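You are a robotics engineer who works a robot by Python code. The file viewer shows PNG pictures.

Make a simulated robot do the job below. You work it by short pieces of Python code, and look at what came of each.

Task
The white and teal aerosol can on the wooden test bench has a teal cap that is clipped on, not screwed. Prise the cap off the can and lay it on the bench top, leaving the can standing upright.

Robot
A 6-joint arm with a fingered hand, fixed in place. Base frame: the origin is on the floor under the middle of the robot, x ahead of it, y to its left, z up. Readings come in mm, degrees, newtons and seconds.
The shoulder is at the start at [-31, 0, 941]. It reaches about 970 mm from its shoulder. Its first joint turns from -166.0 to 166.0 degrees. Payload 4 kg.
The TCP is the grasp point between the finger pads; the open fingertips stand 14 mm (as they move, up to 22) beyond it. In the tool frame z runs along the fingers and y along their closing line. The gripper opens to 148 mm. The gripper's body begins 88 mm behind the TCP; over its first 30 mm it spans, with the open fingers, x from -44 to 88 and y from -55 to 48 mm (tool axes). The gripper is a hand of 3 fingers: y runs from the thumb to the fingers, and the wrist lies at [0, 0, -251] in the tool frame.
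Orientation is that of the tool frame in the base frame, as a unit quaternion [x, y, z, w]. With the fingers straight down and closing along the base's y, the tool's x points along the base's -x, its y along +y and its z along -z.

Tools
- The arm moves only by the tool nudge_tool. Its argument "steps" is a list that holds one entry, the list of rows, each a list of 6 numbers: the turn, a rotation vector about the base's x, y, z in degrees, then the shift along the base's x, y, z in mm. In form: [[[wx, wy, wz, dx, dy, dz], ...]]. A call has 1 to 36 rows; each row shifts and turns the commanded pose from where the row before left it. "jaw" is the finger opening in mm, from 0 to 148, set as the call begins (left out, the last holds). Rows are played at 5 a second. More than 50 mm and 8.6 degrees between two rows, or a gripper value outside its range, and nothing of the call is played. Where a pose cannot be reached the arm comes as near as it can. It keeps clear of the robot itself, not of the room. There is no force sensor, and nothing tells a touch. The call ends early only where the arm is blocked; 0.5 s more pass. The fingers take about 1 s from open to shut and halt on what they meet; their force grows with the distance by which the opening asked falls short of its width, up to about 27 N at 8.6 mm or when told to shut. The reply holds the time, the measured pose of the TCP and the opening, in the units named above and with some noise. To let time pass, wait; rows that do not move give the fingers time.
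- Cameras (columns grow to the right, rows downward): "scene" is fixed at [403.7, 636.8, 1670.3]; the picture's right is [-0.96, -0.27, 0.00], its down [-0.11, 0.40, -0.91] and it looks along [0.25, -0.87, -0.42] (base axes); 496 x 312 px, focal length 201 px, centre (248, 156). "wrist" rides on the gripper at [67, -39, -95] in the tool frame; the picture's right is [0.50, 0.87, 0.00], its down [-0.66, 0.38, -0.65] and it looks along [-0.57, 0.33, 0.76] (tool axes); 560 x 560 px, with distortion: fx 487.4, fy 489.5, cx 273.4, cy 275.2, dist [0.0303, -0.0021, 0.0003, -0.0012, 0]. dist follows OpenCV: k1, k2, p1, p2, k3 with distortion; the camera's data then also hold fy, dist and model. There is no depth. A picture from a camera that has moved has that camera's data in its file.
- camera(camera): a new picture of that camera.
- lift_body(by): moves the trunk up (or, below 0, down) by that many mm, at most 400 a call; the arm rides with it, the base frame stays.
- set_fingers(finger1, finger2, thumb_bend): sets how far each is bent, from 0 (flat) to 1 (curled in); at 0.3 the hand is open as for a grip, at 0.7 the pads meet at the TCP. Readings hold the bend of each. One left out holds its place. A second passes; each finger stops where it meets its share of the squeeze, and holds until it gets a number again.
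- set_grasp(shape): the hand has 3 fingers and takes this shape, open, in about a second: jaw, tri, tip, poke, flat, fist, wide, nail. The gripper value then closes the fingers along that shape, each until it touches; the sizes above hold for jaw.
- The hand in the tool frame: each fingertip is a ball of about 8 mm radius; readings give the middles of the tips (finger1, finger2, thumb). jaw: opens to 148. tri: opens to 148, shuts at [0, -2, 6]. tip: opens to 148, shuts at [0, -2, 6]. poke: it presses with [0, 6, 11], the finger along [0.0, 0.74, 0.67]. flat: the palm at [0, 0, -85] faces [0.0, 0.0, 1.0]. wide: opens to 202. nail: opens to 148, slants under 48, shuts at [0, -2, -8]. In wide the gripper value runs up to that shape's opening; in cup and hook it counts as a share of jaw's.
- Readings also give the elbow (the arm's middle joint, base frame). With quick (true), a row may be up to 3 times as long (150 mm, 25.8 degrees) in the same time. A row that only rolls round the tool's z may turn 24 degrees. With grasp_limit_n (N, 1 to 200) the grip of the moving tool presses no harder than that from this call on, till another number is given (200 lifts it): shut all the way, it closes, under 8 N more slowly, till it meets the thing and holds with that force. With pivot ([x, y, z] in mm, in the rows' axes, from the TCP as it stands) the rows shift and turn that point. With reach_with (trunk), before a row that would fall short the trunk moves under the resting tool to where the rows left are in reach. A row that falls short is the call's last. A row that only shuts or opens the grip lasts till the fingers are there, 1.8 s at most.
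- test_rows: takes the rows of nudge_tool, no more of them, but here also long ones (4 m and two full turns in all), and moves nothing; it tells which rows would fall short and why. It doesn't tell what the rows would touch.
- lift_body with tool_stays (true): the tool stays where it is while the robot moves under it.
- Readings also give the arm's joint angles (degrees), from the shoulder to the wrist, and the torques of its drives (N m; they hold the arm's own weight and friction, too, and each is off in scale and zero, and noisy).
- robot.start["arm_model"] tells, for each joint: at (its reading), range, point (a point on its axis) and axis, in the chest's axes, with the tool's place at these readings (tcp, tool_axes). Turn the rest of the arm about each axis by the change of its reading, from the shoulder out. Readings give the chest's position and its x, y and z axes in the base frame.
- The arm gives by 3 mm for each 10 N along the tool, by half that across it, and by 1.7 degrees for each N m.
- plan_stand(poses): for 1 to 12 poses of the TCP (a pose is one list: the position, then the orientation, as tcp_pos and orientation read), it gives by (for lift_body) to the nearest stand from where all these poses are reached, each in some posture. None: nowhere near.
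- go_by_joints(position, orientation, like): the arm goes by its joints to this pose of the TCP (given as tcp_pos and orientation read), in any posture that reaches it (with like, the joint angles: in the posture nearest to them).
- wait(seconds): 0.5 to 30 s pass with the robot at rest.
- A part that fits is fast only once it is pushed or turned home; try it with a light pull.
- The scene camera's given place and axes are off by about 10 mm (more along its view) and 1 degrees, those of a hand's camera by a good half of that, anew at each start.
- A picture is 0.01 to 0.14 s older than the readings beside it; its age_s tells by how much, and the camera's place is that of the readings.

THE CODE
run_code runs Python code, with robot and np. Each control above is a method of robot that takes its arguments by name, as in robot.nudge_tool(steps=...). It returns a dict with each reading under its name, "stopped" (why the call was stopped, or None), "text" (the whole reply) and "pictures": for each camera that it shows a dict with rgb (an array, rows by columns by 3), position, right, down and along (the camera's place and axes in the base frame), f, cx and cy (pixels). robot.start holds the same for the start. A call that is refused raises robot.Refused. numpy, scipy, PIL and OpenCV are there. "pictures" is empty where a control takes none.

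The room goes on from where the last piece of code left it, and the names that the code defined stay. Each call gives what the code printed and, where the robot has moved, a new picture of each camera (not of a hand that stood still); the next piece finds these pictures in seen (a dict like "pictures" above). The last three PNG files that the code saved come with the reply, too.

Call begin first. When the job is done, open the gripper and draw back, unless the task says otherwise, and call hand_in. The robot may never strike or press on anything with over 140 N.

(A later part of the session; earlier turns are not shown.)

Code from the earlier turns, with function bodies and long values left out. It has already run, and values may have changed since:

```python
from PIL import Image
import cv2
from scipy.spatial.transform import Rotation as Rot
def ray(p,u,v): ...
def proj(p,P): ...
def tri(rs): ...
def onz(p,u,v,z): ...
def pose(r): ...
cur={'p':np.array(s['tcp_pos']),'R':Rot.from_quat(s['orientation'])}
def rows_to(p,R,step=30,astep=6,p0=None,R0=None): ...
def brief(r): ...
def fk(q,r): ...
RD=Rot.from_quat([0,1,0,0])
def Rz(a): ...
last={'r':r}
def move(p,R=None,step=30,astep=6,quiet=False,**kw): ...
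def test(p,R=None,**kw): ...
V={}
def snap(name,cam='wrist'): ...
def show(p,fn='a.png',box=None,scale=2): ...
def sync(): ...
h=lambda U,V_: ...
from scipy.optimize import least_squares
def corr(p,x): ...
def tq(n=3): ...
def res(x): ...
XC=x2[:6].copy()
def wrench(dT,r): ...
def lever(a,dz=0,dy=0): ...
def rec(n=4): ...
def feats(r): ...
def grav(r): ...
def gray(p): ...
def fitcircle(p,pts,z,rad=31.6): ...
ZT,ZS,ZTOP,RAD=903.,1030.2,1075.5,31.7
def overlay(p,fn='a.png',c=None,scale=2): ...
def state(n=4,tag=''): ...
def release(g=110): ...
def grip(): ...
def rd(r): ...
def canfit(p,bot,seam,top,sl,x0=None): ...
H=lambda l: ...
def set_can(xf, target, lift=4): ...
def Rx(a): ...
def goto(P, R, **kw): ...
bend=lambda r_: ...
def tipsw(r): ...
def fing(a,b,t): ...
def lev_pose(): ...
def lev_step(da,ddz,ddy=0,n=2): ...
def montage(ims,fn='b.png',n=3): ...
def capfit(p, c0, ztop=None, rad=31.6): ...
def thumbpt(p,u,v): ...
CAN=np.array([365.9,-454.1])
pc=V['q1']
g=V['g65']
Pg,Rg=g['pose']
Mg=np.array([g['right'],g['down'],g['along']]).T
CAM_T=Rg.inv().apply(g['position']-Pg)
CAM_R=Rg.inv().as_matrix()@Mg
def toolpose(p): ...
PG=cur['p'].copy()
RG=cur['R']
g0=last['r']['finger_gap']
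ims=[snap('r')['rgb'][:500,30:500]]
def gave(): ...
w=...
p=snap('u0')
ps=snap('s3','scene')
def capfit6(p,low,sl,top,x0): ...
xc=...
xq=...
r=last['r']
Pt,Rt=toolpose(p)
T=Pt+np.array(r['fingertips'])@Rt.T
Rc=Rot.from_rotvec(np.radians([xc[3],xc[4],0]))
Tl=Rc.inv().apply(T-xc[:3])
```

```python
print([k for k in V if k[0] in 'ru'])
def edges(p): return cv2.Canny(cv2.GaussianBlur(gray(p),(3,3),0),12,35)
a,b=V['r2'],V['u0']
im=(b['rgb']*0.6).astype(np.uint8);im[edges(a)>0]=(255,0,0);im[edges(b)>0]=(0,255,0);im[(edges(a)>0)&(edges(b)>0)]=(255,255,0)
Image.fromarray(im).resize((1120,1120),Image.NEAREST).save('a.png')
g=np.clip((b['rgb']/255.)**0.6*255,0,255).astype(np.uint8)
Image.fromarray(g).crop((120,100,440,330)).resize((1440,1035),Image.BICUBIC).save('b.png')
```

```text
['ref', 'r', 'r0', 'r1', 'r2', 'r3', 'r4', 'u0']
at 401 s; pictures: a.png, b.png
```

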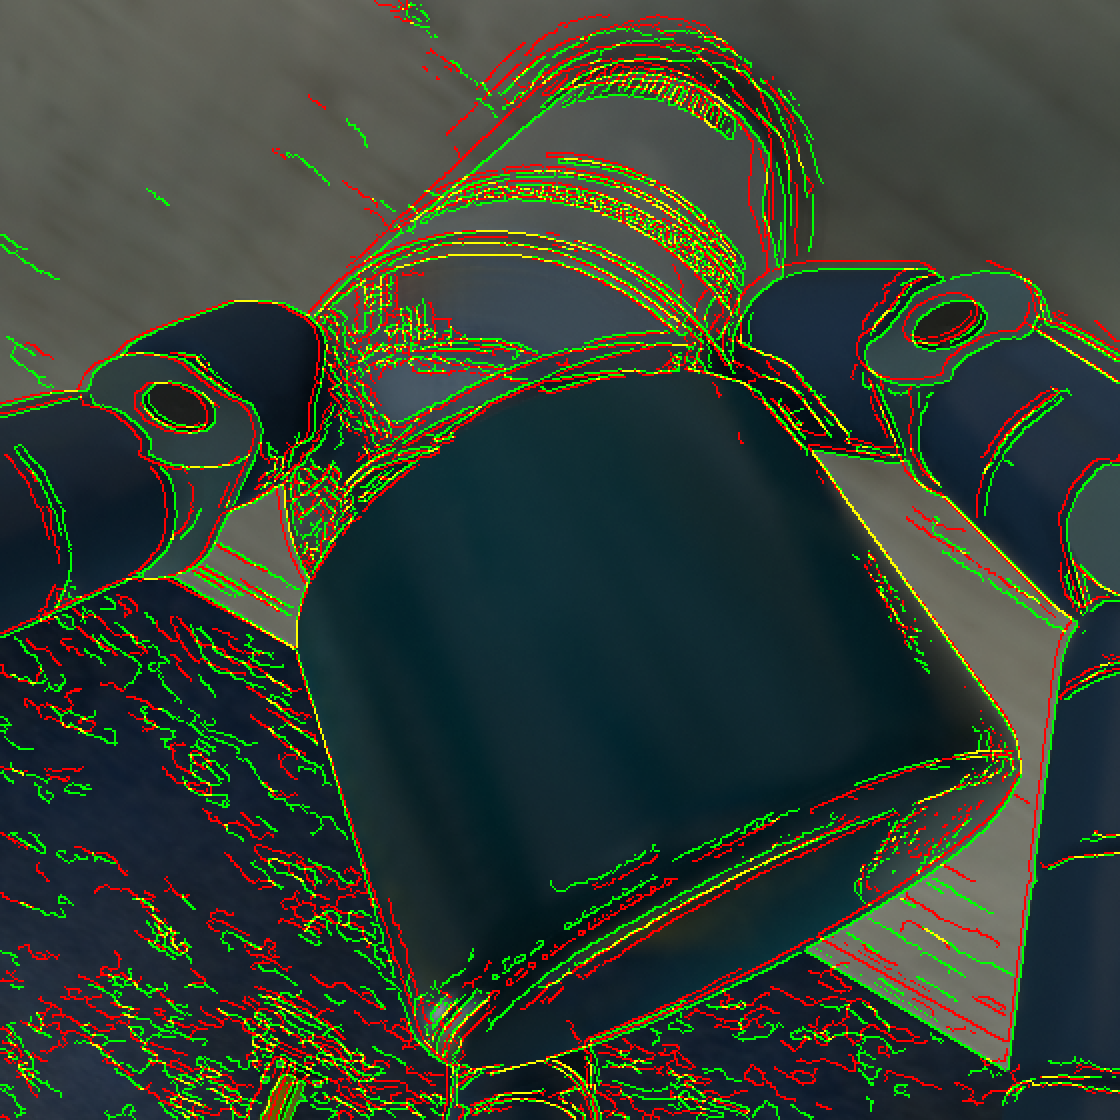

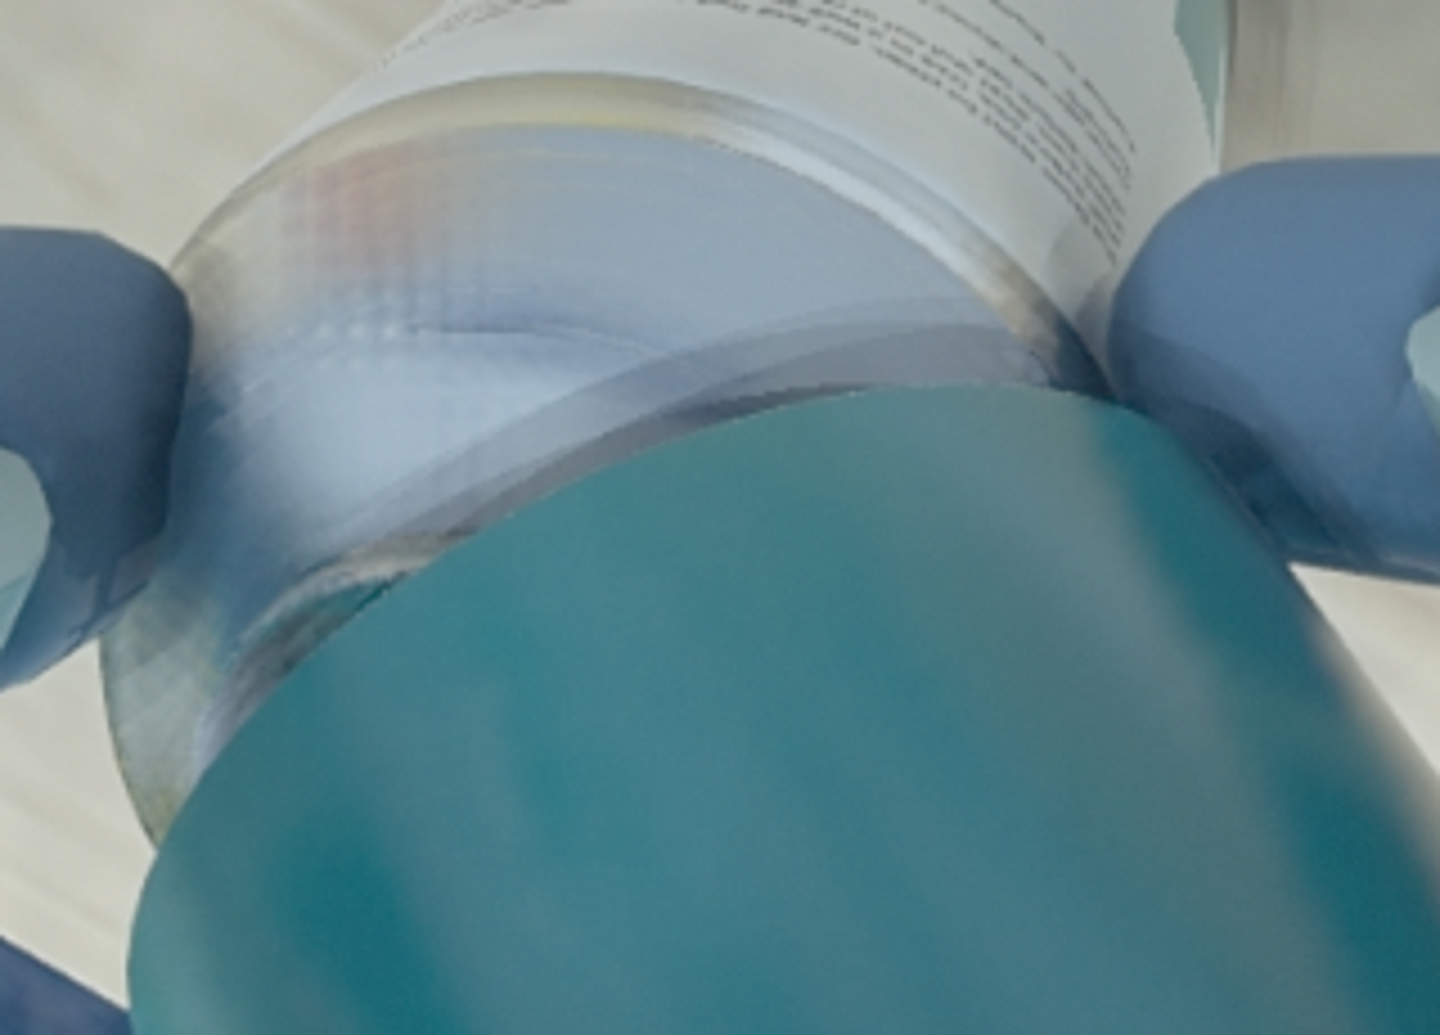

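```python
ims=[]
def pic(n):
    p=snap(n);ims.append(p['rgb']);return p
w,Ms=lev_step(0,2,0,n=4);pic('w0')
w,Ms=lev_step(0,1.5,0,n=4);pic('w1')
robot.nudge_tool(steps=[[[0]*6]*4],jaw=50,grasp_limit_n=10);state(2);pic('w2')
robot.nudge_tool(steps=[[[0]*6]*4],jaw=50,grasp_limit_n=4);state(2);p=pic('w3')
montage(ims,n=2)
```

```text
a6.5 dz-5.7 lag [ 0.02 -0.23 -0.03] F [-0.38 -1.02  9.13] Ms [-0.09  0.18] r [38.08 35.23 33.4 ] [[32.5, -17.0, 1022.3], [-31.3, -15.4, 1024.0], [-1.0, 33.5, 1036.7]]
a6.5 dz-4.2 lag [-0.09 -0.1  -0.13] F [0.12 1.22 5.95] Ms [-0.49 -0.2 ] r [37.85 34.99 31.9 ] [[30.9, -16.6, 1023.4], [-31.0, -15.4, 1023.7], [-1.4, 33.5, 1036.3]]
 P [ 364.5 -453.2 1033.1] tilt [14.65  0.06  0.11] gap 57.1 F [ 0.7  -1.29  5.29] Mseam [-0.13 -0.06 -0.01] tips [ 32.4  21.3   4.7 -29.7  18.5   5.2   0.1 -34.5   4.8]
 P [ 365.65 -455.4  1030.5 ] tilt [14.7   0.11  0.06] gap 59.0 F [-0.06 -0.62  4.29] Mseam [-0.2  -0.16 -0.03] tips [ 31.5  20.4   4.3 -30.9  18.8   5.   -0.2 -36.3   4.9]
at 409 s; pictures: scene, wrist, b.png
```

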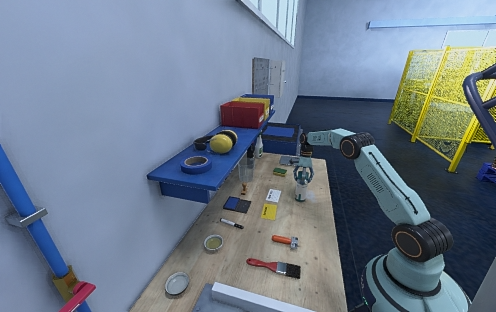

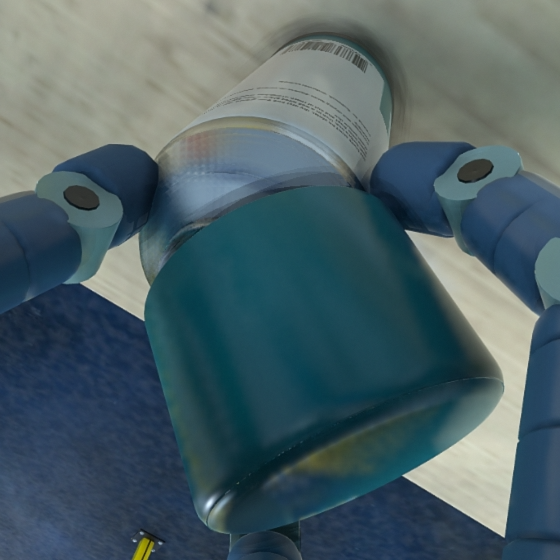

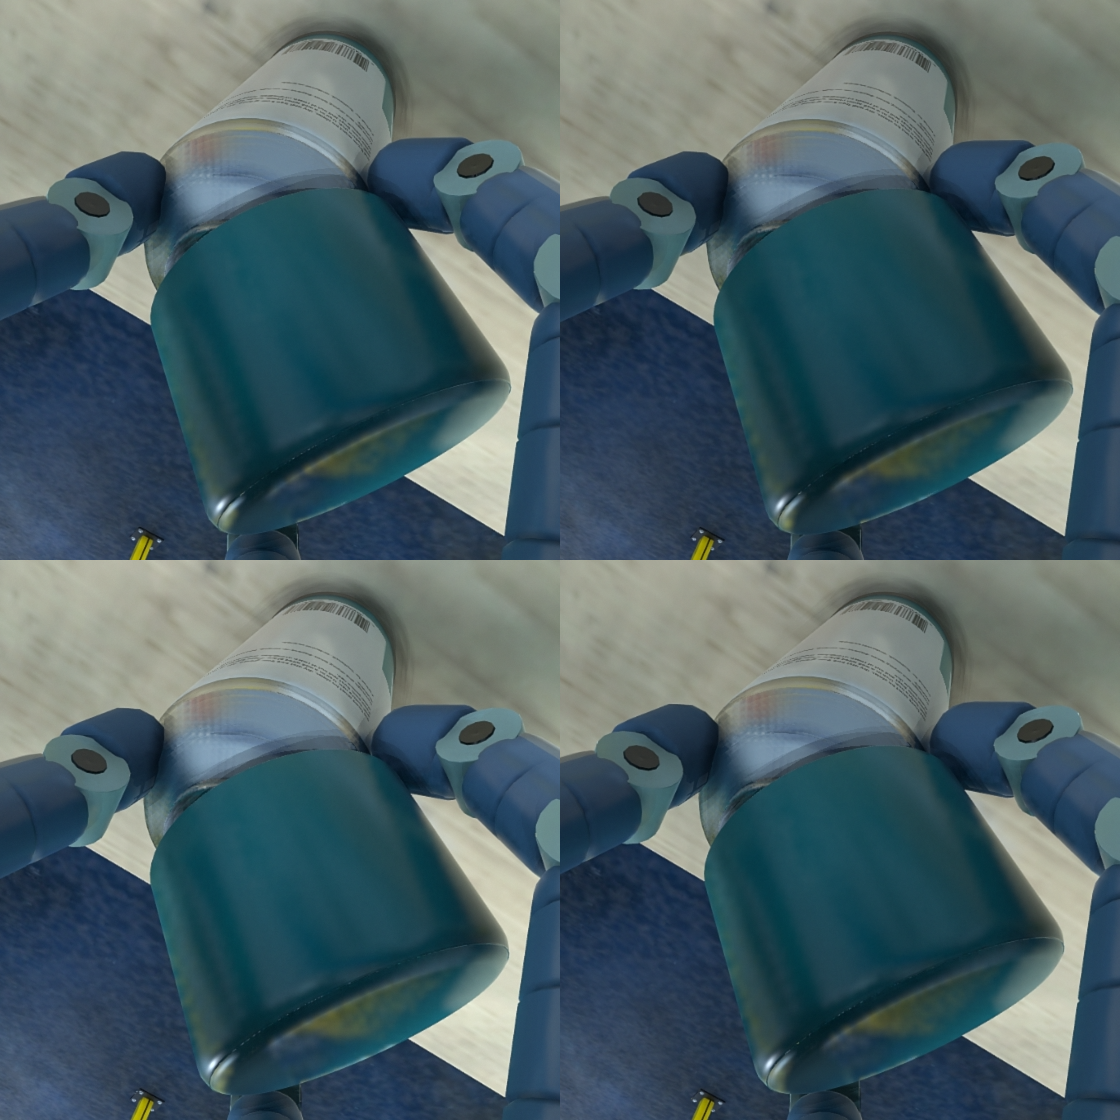

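```python
ims=[]
w,Ms=lev_step(0,1.0,0,n=3);pic('x0')
fing(None,None,40);pic('x1')
fing(None,None,48);state(2);p=pic('x2')
montage(ims,n=2);overlay(p,'a.png')
```

```text
a6.5 dz-3.2 lag [-0.2  -0.21 -0.14] F [-1.02 -0.03  2.69] Ms [-0.16 -0.07] r [37.53 36.17 36.3 ] [[31.8, -19.8, 1020.9], [-30.6, -18.2, 1020.9], [0.0, 35.2, 1034.9]]
(None, None, 40) r [37.32 35.83 41.8 ] [0.55, 0.55, 0.51] [[32.1, -18.1, 1020.6, 36.9], [-31.0, -16.8, 1020.6, 35.3], [0.1, 40.8, 1036.1, 40.8]]
(None, None, 48) r [37.32 35.83 48.7 ] [0.55, 0.55, 0.48] [[32.1, -18.1, 1020.5, 36.9], [-31.0, -16.8, 1020.5, 35.3], [-0.1, 47.7, 1037.0, 47.7]]
 P [ 366.  -455.  1030.2] tilt [14.7   0.23  0.11] gap 59.5 F [-0.77 -0.6   0.63] Mseam [-0.16 -0.11 -0.02] tips [ 32.   19.2   4.9 -31.1  17.8   5.5  -0.1 -48.7   5.7]
at 414 s; pictures: scene, wrist, b.png, a.png
```

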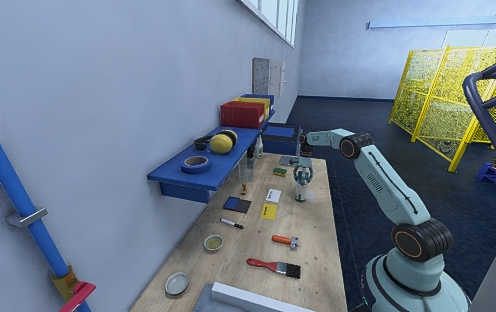

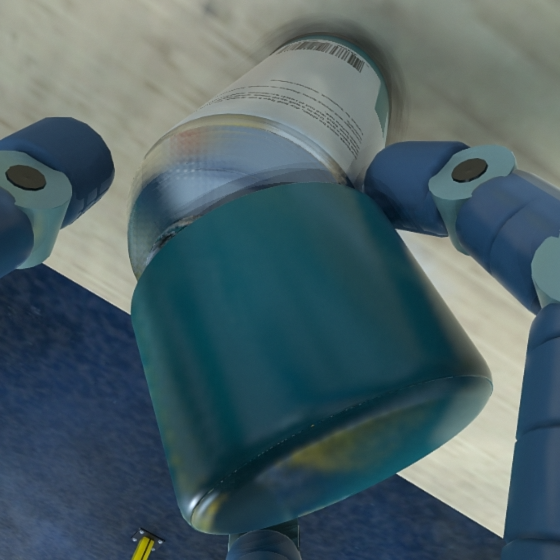

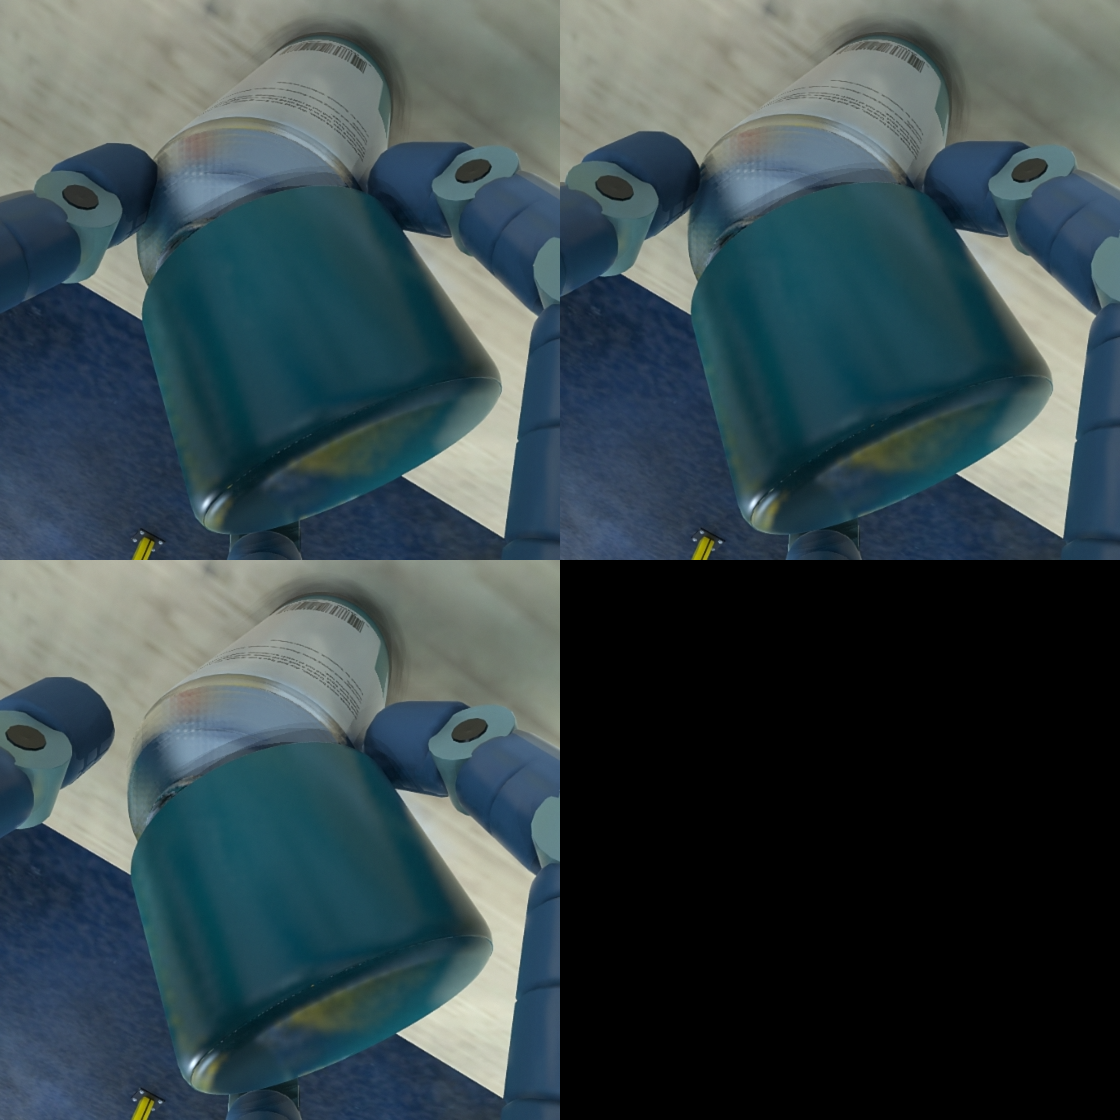

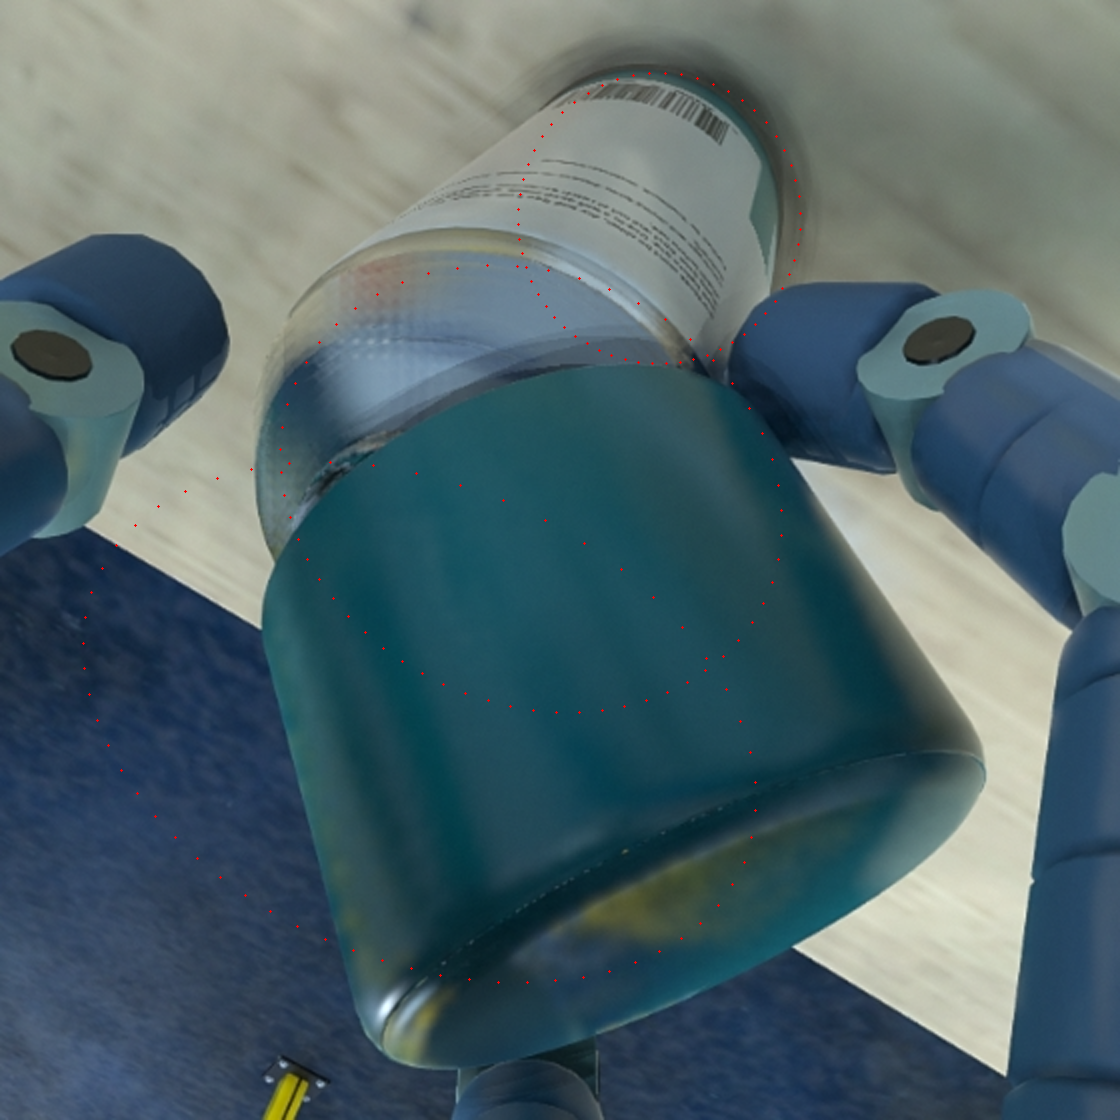

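```python
r=last['r'];Pm,Rm=pose(r)
AB=np.mean(np.array(r['fingertips'])[:2],0)
PG=cur['p'].copy(); RG=cur['R']; PIV=PG+RG.apply(AB)
L={'a':0.,'dz':0.,'dy':0.}
ims=[]
for i in range(4):
    w,Ms=lev_step(-3,0.5,0,n=4);p=pic('y%d'%i)
montage(ims,n=2);overlay(p,'a.png')
```

```text
a-3.0 dz0.5 lag [-0.43 -0.46 -0.05] F [ 0.34 -0.93  0.27] Ms [-0.04  0.08] r [36.98 34.95 48.7 ] [[29.8, -18.4, 1020.7], [-31.7, -17.3, 1021.2], [-1.8, 48.2, 1033.9]]
a-6.0 dz1.0 lag [-0.56 -0.11 -0.01] F [ 0.22 -1.1   0.04] Ms [ 0.06 -0.06] r [36.98 34.95 48.7 ] [[29.4, -17.2, 1021.0], [-32.1, -16.1, 1021.1], [-2.3, 50.0, 1030.6]]
a-9.0 dz1.5 lag [-0.34 -0.23 -0.01] F [ 1.19 -2.94  0.24] Ms [0.5  0.41] r [36.98 34.95 48.7 ] [[29.9, -18.5, 1021.6], [-31.6, -17.4, 1021.8], [-1.8, 49.1, 1027.6]]
a-12.0 dz2.0 lag [-0.48 -0.34 -0.01] F [-1.29  0.56 -0.79] Ms [-0.35 -0.28] r [36.98 34.95 48.7 ] [[30.6, -18.8, 1022.1], [-30.9, -17.7, 1022.3], [-1.1, 49.0, 1024.7]]
at 420 s; pictures: scene, wrist, b.png, a.png
```

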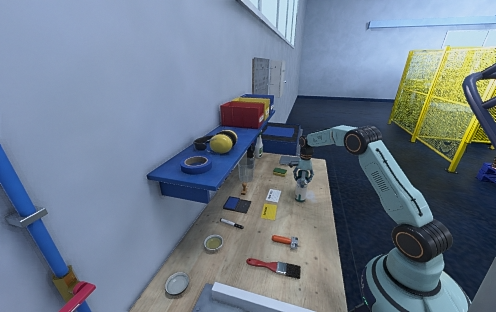

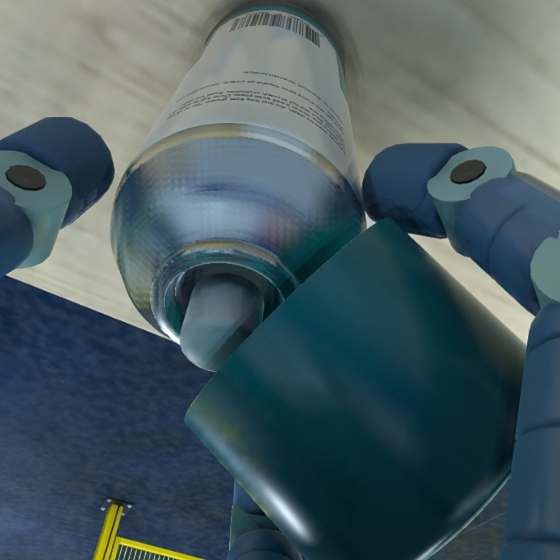

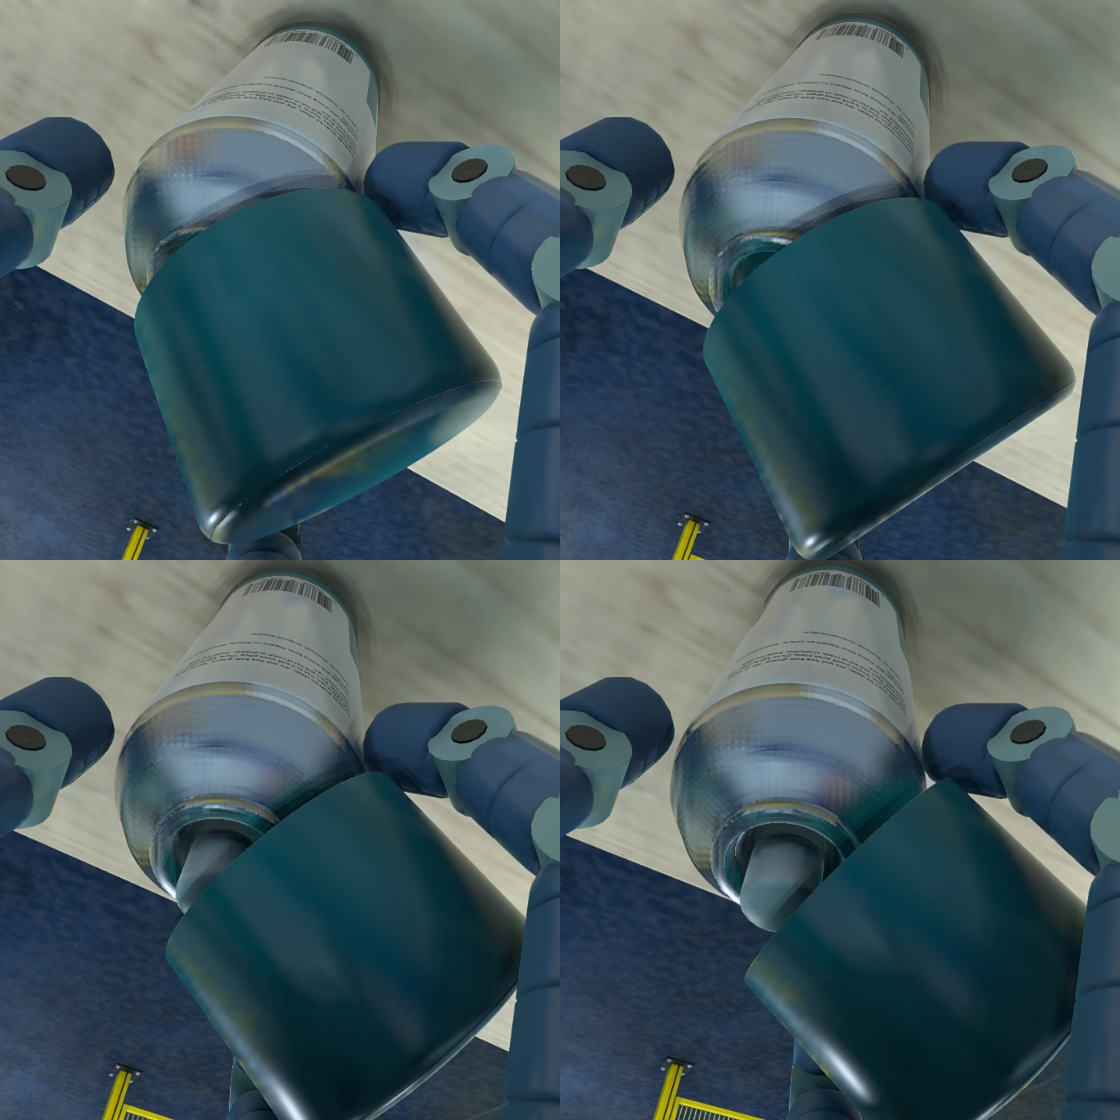

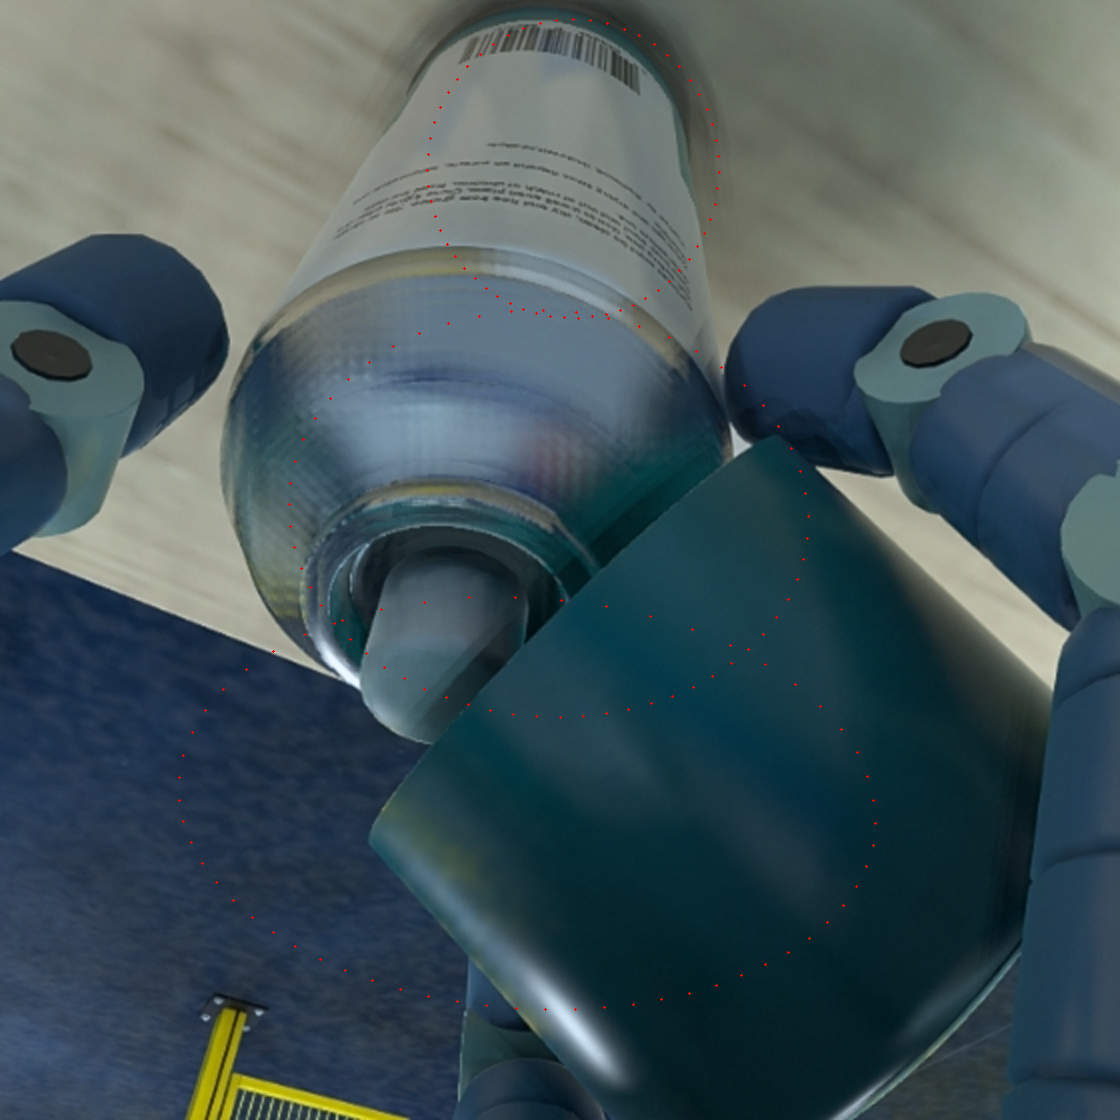

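```python
p=V['y3']
xc=capfit6(p,H([(775,437),(700,487),(600,572),(500,672),(420,762),(372,835)]),H([(420,900),(520,1020),(600,1110),(850,508),(950,600),(1040,685)]),H([(1000,965),(930,1040),(860,1107)]),np.r_[CAN+[0,-10],1048,65,1])
r=last['r'];Pt,Rt=toolpose(p);T=Pt+np.array(r['fingertips'])@Rt.T;print('tips',T-np.r_[CAN,0])
Rc=Rot.from_rotvec(np.radians([xc[3],xc[4],0]));print('axis',Rc.apply([0,0,1]));Tl=Rc.inv().apply(T-xc[:3]);print('tips in cap',Tl)
print('cap base rel',xc[:3]-np.r_[CAN,0]); print('cap in tool',Rt.T@(xc[:3]-Pt),Rt.T@Rc.apply([0,0,1]))
xq=canfit(p,H([(545,3),(450,38),(640,30)]),H([(480,262),(370,285),(600,295),(690,370),(245,390),(225,480)]),[],H([(300,270),(380,140),(700,230),(715,330)]))
print(r['text'])
g=np.clip((p['rgb']/255.)**0.55*255,0,255).astype(np.uint8)
Image.fromarray(g).resize((1120,1120),Image.BICUBIC).save('a.png')
show(seen['scene'],'c.png',(275,140,335,210),14)
```

```text
cap base [ 366.88 -458.12 1044.51] tilt [57.77 -1.93] rms 0.38959285573089647
tips [[  32.39  -17.84 1021.64]
 [ -29.11  -16.69 1021.54]
 [   0.74   50.05 1024.11]]
axis [-0.03 -0.85  0.53]
tips in cap [[ 30.97 -27.21  -1.39]
 [-30.52 -25.72  -0.68]
 [ -1.66  11.59 -56.59]]
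cap base rel [   0.98   -4.02 1044.51]
cap in tool [  0.16   4.23 -17.5 ] [-0.03  0.82 -0.58]
base [ 365.52 -447.52  899.89] tilt [-1.05 -0.41] rms 0.5423157092354886
time: 420.5
tcp_pos: [364.9, -454.0, 1027.9]
orientation: [1.0, 0.0, -0.003, -0.026]
finger_gap: 59.4
shape: fingers
bend: [0.55, 0.56, 0.48]
fingertips: [[31.6, 19.2, 4.6], [-29.9, 18.1, 4.8], [-0.1, -48.7, 5.7]]
joint angles: [51.7, 37.8, 0.0, 74.7, 7.3, 66.2, 35.2]
joint torques: [1.71, -21.15, 0.27, -7.41, 0.2, 0.23, 0.01]
elbow: [170.4, -201.5, 1399.0]
trunk travel left (down, up): [-293.0, 24.0]
chest position: [-47.8, 1.3, 1147.4]
chest axes: [[0.9939, 0.0, -0.1103], [0.0, 1.0, 0.0], [0.1103, 0.0, 0.9939]]
at 420 s; pictures: a.png, c.png
```

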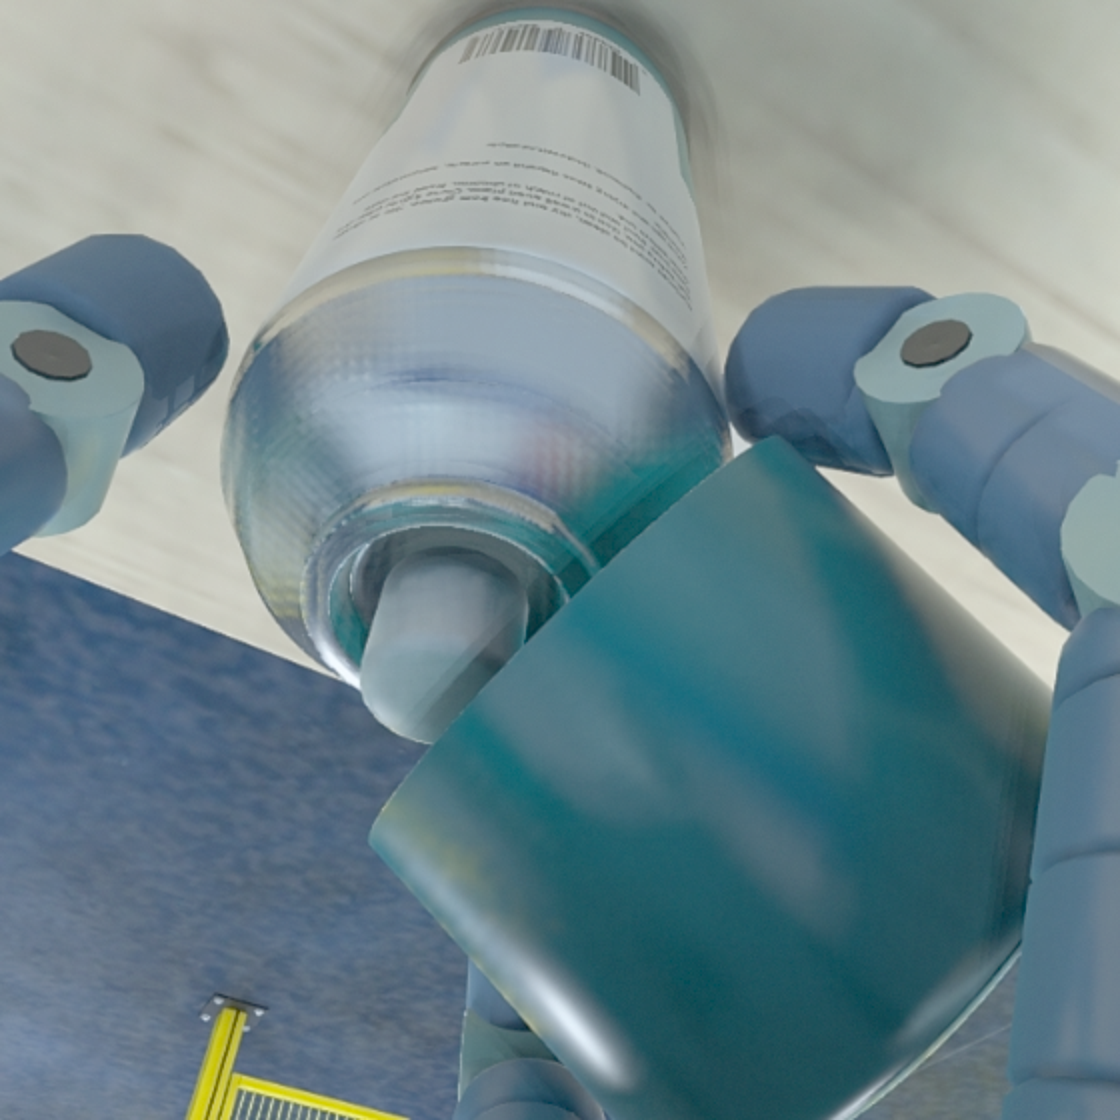

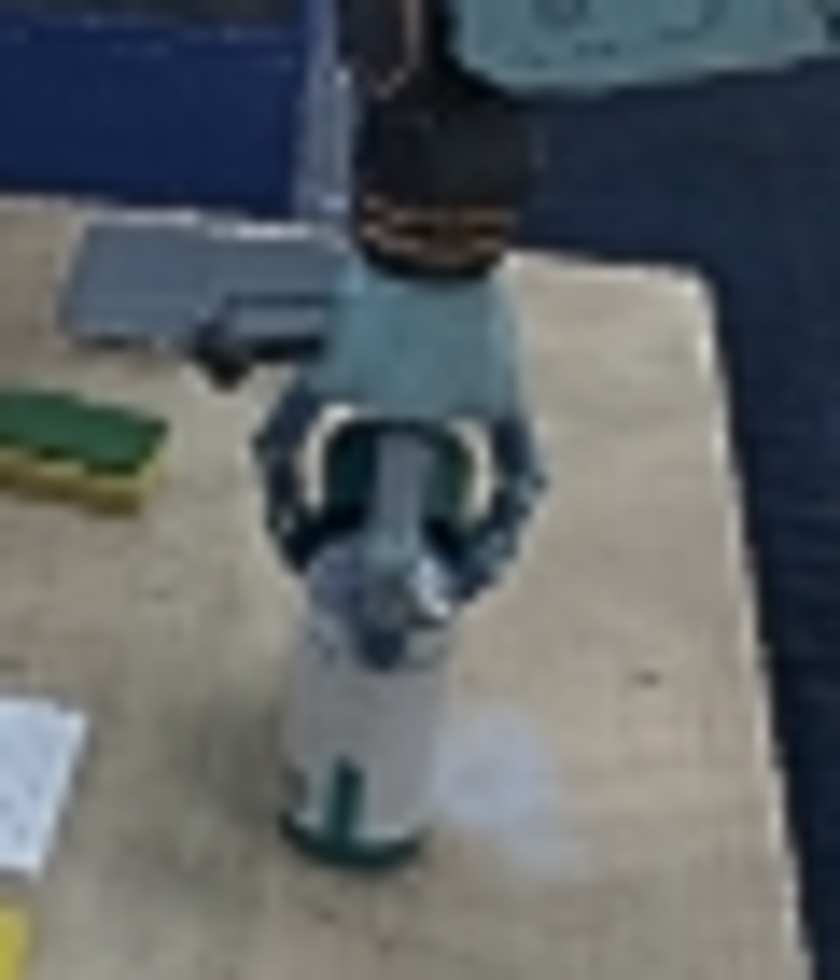

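```python
ims=[]
r=robot.set_fingers(finger1=bend(33),finger2=bend(31.5));last['r']=r
print(r['fingertips'],r['bend'],r['time']);pic('z0')
r=robot.wait(seconds=0.5);last['r']=r;print(r['fingertips'],r['bend'],rd(r)[0]);p=pic('z1')
montage(ims,n=2)
```

```text
[[30.5, 16.9, 6.7], [-30.3, 15.9, 6.8], [-0.1, -48.7, 5.7]] [0.55, 0.56, 0.47] 421.4
[[30.5, 16.9, 6.7], [-30.3, 15.9, 6.8], [-0.1, -48.7, 5.7]] [0.55, 0.56, 0.47] [-0.82 -0.24  0.54 -0.28 -0.17 -0.02]
at 422 s; pictures: scene, wrist, b.png
```

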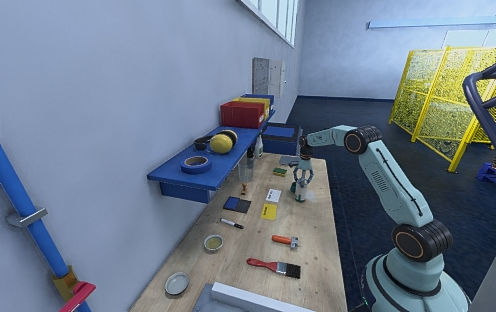

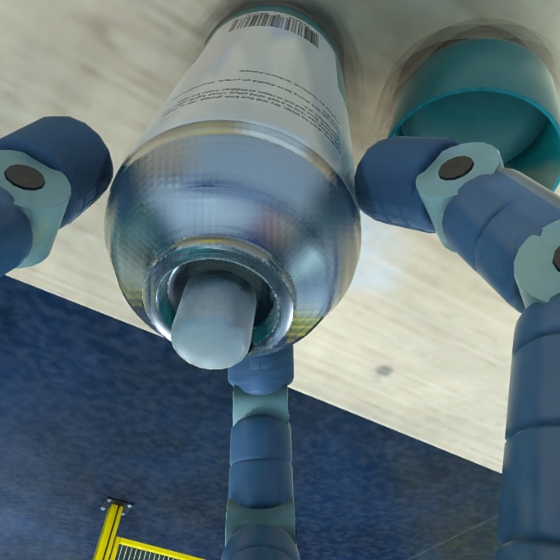

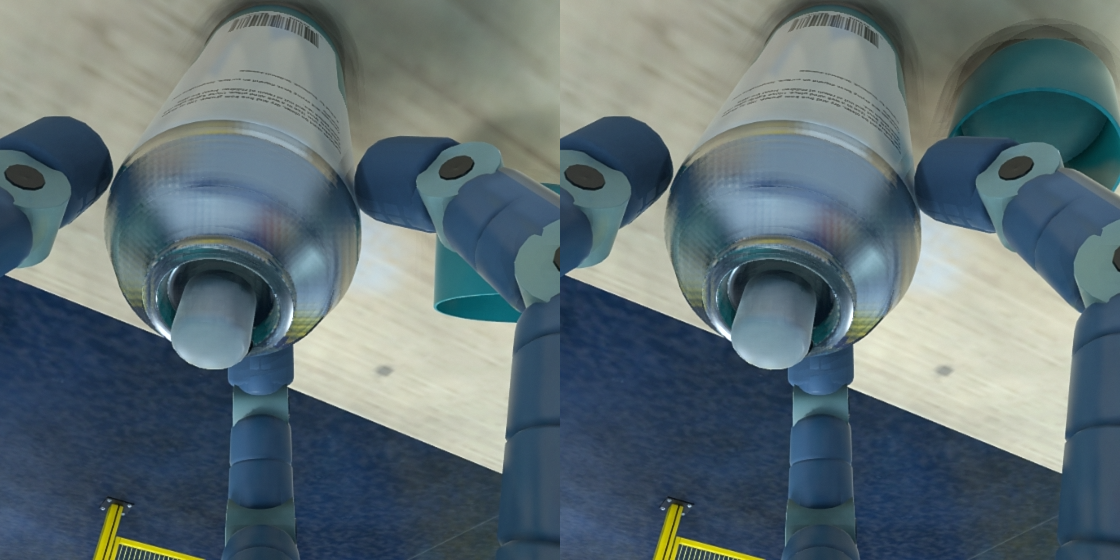

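```python
fing(37,37,52);fing(41,41,56);fing(50,50,62);fing(70,70,70)
move(cur['p']+[0,0,110],step=10,quiet=True)
robot.set_grasp(shape='jaw'); r=robot.nudge_tool(steps=[[[0]*6]*4],jaw=110,grasp_limit_n=200)
sync()
R2=Rz(150)*RD
test([420,-520,1140],R2)
move([420,-520,1140],R2,step=15,astep=4,quiet=True);sync()
p=snap('aa0');show(p,'a.png')
```

```text
(37, 37, 52) r [36.97 36.09 51.9 ] [0.54, 0.55, 0.46] [[31.6, -15.4, 1020.5, 35.2], [-33.0, -14.1, 1021.7, 35.9], [-1.1, 54.0, 1025.9, 54.0]]
(41, 41, 56) r [40.21 41.3  55.7 ] [0.52, 0.52, 0.45] [[34.3, -17.3, 1021.1, 38.4], [-36.5, -18.2, 1021.4, 40.8], [-0.9, 58.0, 1026.0, 58.0]]
(50, 50, 62) r [50.31 49.63 65.4 ] [0.47, 0.47, 0.41] [[42.9, -22.6, 1021.7, 48.5], [-43.1, -23.4, 1021.2, 49.0], [-0.7, 67.7, 1026.3, 67.7]]
(70, 70, 70) r [65.74 64.52 70.3 ] [0.39, 0.39, 0.38] [[56.1, -30.6, 1021.7, 63.9], [-56.9, -29.4, 1022.4, 64.0], [-1.1, 72.6, 1026.1, 72.6]]
every row is in reach
fingertips at the last pose, as now bent (base frame): [[449.0, -575.0, 1136.0], [355.0, -522.0, 1136.0], [450.0, -467.0, 1135.0]]
at 437 s; pictures: scene, wrist, a.png
```

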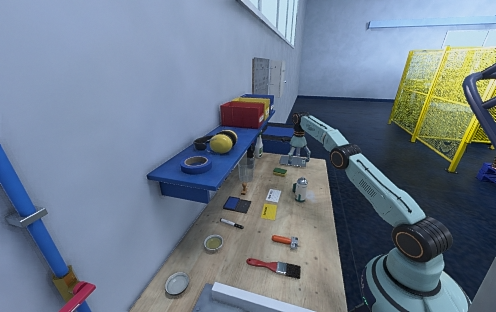

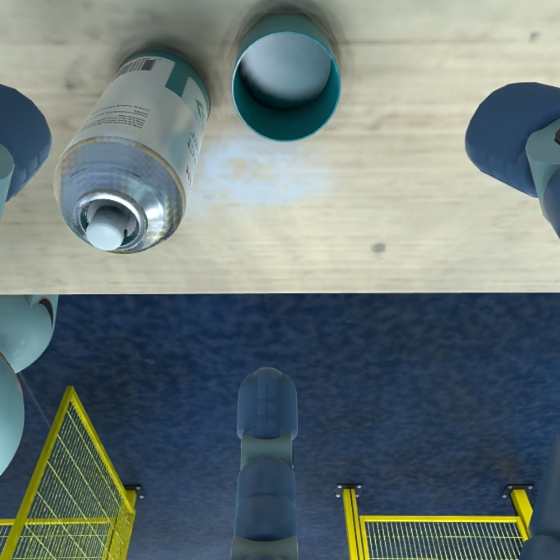

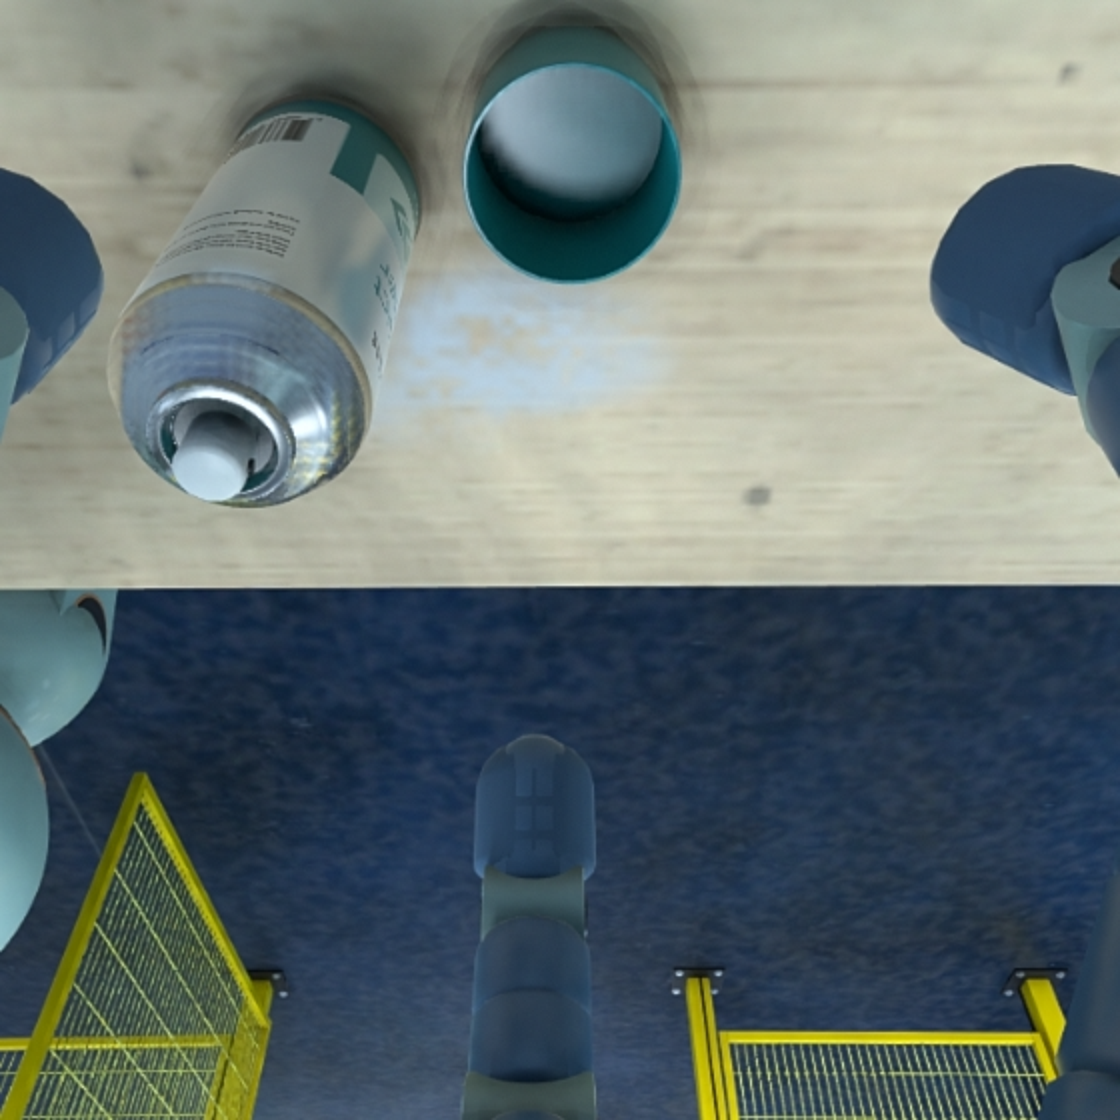

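```python
def circ(p,pts,z):
    cam=corr(p,XC);Q=np.array([onz(cam,*u,z)[:2] for u in pts])
    so=least_squares(lambda x:np.linalg.norm(Q-x[:2],axis=1)-x[2],np.r_[Q.mean(0),30]);return so.x
p=V['aa0']
rim=H([(575,62),(500,88),(463,175),(495,252),(570,284),(650,252),(682,172),(650,92)])
print(circ(p,rim,947.5))
print(circ(p,H([(200,276),(130,305),(109,370),(290,298),(352,360),(372,420),(330,480),(260,505)]),1029.5))
print(circ(p,H([(310,95),(250,118),(385,130),(422,205)]),904))
CAP=circ(p,rim,947.5)[:2];CANn=circ(p,H([(200,276),(130,305),(109,370),(290,298),(352,360),(372,420),(330,480),(260,505)]),1029.5)[:2]
print(CAP-CANn,np.linalg.norm(CAP-CANn))
for yaw in (0,120,240,360):
  for tilt in (0,12):
    R=Rx(tilt)*Rz(yaw)*RD
    print(yaw,tilt,'tool dir of can',R.inv().apply([0,1,0]),robot.plan_stand(poses=[[*CAP,935,*R.as_quat()]])['text'][:80].replace('\n',' '))
```

```text
[ 388.3  -530.58   32.13]
[ 365.82 -447.76   31.56]
[ 365.08 -447.14   33.12]
[ 22.48 -82.82] 85.81690187993445
0 0 tool dir of can [0. 1. 0.] by: 0.0
0 12 tool dir of can [0.   0.98 0.21] by: None
120 0 tool dir of can [-0.87 -0.5   0.  ] by: 0.0
120 12 tool dir of can [-0.85 -0.49  0.21] by: None
240 0 tool dir of can [ 0.87 -0.5   0.  ] by: 0.0
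240 12 tool dir of can [ 0.85 -0.49  0.21] by: None
360 0 tool dir of can [0. 1. 0.] by: 0.0
360 12 tool dir of can [0.   0.98 0.21] by: None
at 437 s; pictures: scene, wrist
```

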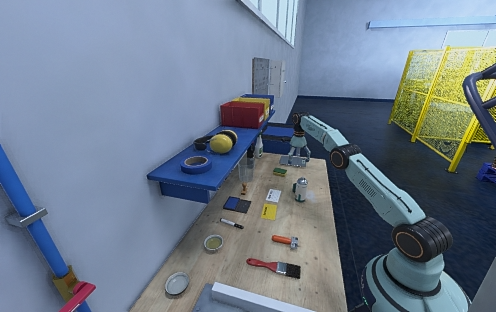

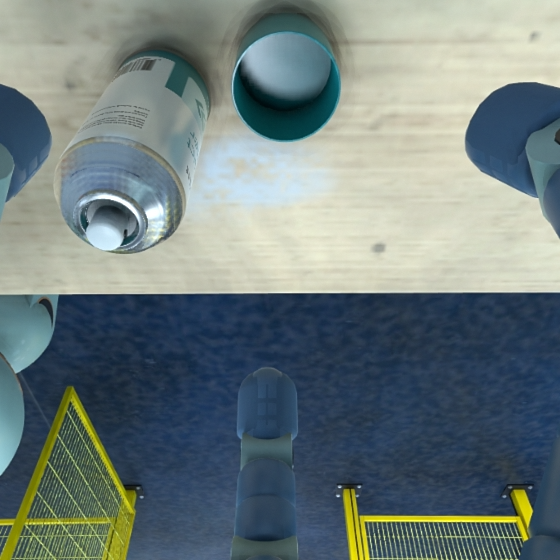

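```python
away=(CAP-CANn)/np.linalg.norm(CAP-CANn)
Rt_=Rot.from_rotvec(np.radians(3)*np.r_[-away[1],away[0],0])
R3=Rt_*Rz(135)*RD
print(R3.apply([0,0,-1]))
PC=np.r_[CAP+2*away,941.]
DROP=np.array([355.,-570.])
rows=rows_to([*PC[:2],1120],R3)+rows_to(PC,R3,p0=np.r_[PC[:2],1120],R0=R3)+rows_to([*DROP,960],R3,p0=PC,R0=R3)+rows_to([*DROP,1120],R3,p0=np.r_[DROP,960],R0=R3)
t=robot.test_rows(steps=[rows])['text'];print(t)
if 'every row' in t:
    robot.nudge_tool(steps=[[[0]*6]*3],jaw=92)
    goto(np.r_[PC[:2],1110],R3,step=10,astep=3)
    move([*PC[:2],1010],step=8,quiet=True);state(2)
    p=snap('ab0');show(p,'a.png')
    show(snap('s4','scene'),'c.png',(270,140,330,210),14)
```

```text
[ 0.01 -0.05  1.  ]
would fall short: row 17 (row 17: the arm is stretched; short by 10.0 mm and 0.0 degrees; no clear posture reaches the last pose from here; it does with the tool turned by [-11.0, -11.0, 0.0] degrees about the base axes; with reach_with the robot looks for a place from which the rows are in reach)
fingertips at the last pose, as now bent (base frame): [[372.0, -631.0, 1111.0], [295.0, -556.0, 1116.0], [400.0, -527.0, 1115.0]]
at 437 s; pictures: scene, wrist
```

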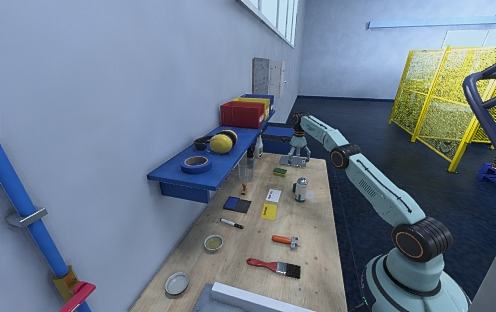

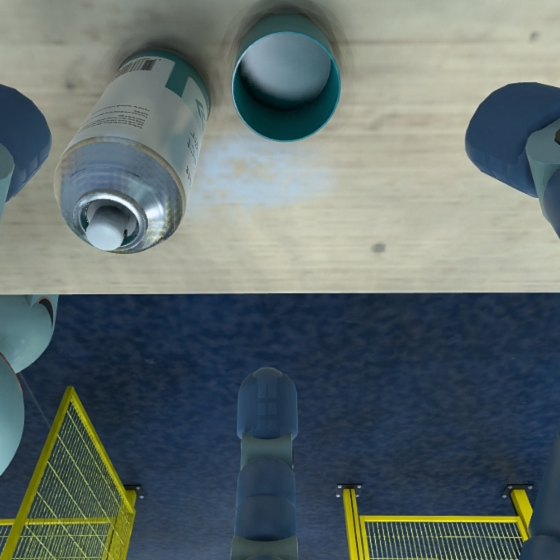

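```python
DROP=np.array([345.,-562.])
rows=rows_to([*PC[:2],1110],R3)+rows_to(PC,R3,p0=np.r_[PC[:2],1110],R0=R3)+rows_to([*DROP,960],R3,p0=PC,R0=R3)+rows_to([*DROP,1110],R3,p0=np.r_[DROP,960],R0=R3)
t=robot.test_rows(steps=[rows])['text'];print(t)
if 'every row' in t:
    robot.nudge_tool(steps=[[[0]*6]*3],jaw=92)
    goto(np.r_[PC[:2],1110],R3,step=10,astep=3)
    move([*PC[:2],1010],step=8,quiet=True);state(2)
    p=snap('ab0');show(p,'a.png')
    show(snap('s4','scene'),'c.png',(270,140,330,210),14)
```

```text
every row is in reach
fingertips at the last pose, as now bent (base frame): [[362.0, -623.0, 1100.0], [285.0, -548.0, 1105.0], [390.0, -519.0, 1105.0]]
 P [ 388.15 -533.7  1011.25] tilt [  2.     2.   -45.06] gap 92.0 F [ 0.81 -0.93  0.04] Mseam [0.22 0.22 0.06] tips [ 47.1  27.8   6.1 -46.3  26.8   6.3   0.6 -54.4   6.2]
at 446 s; pictures: scene, wrist, a.png, c.png
```

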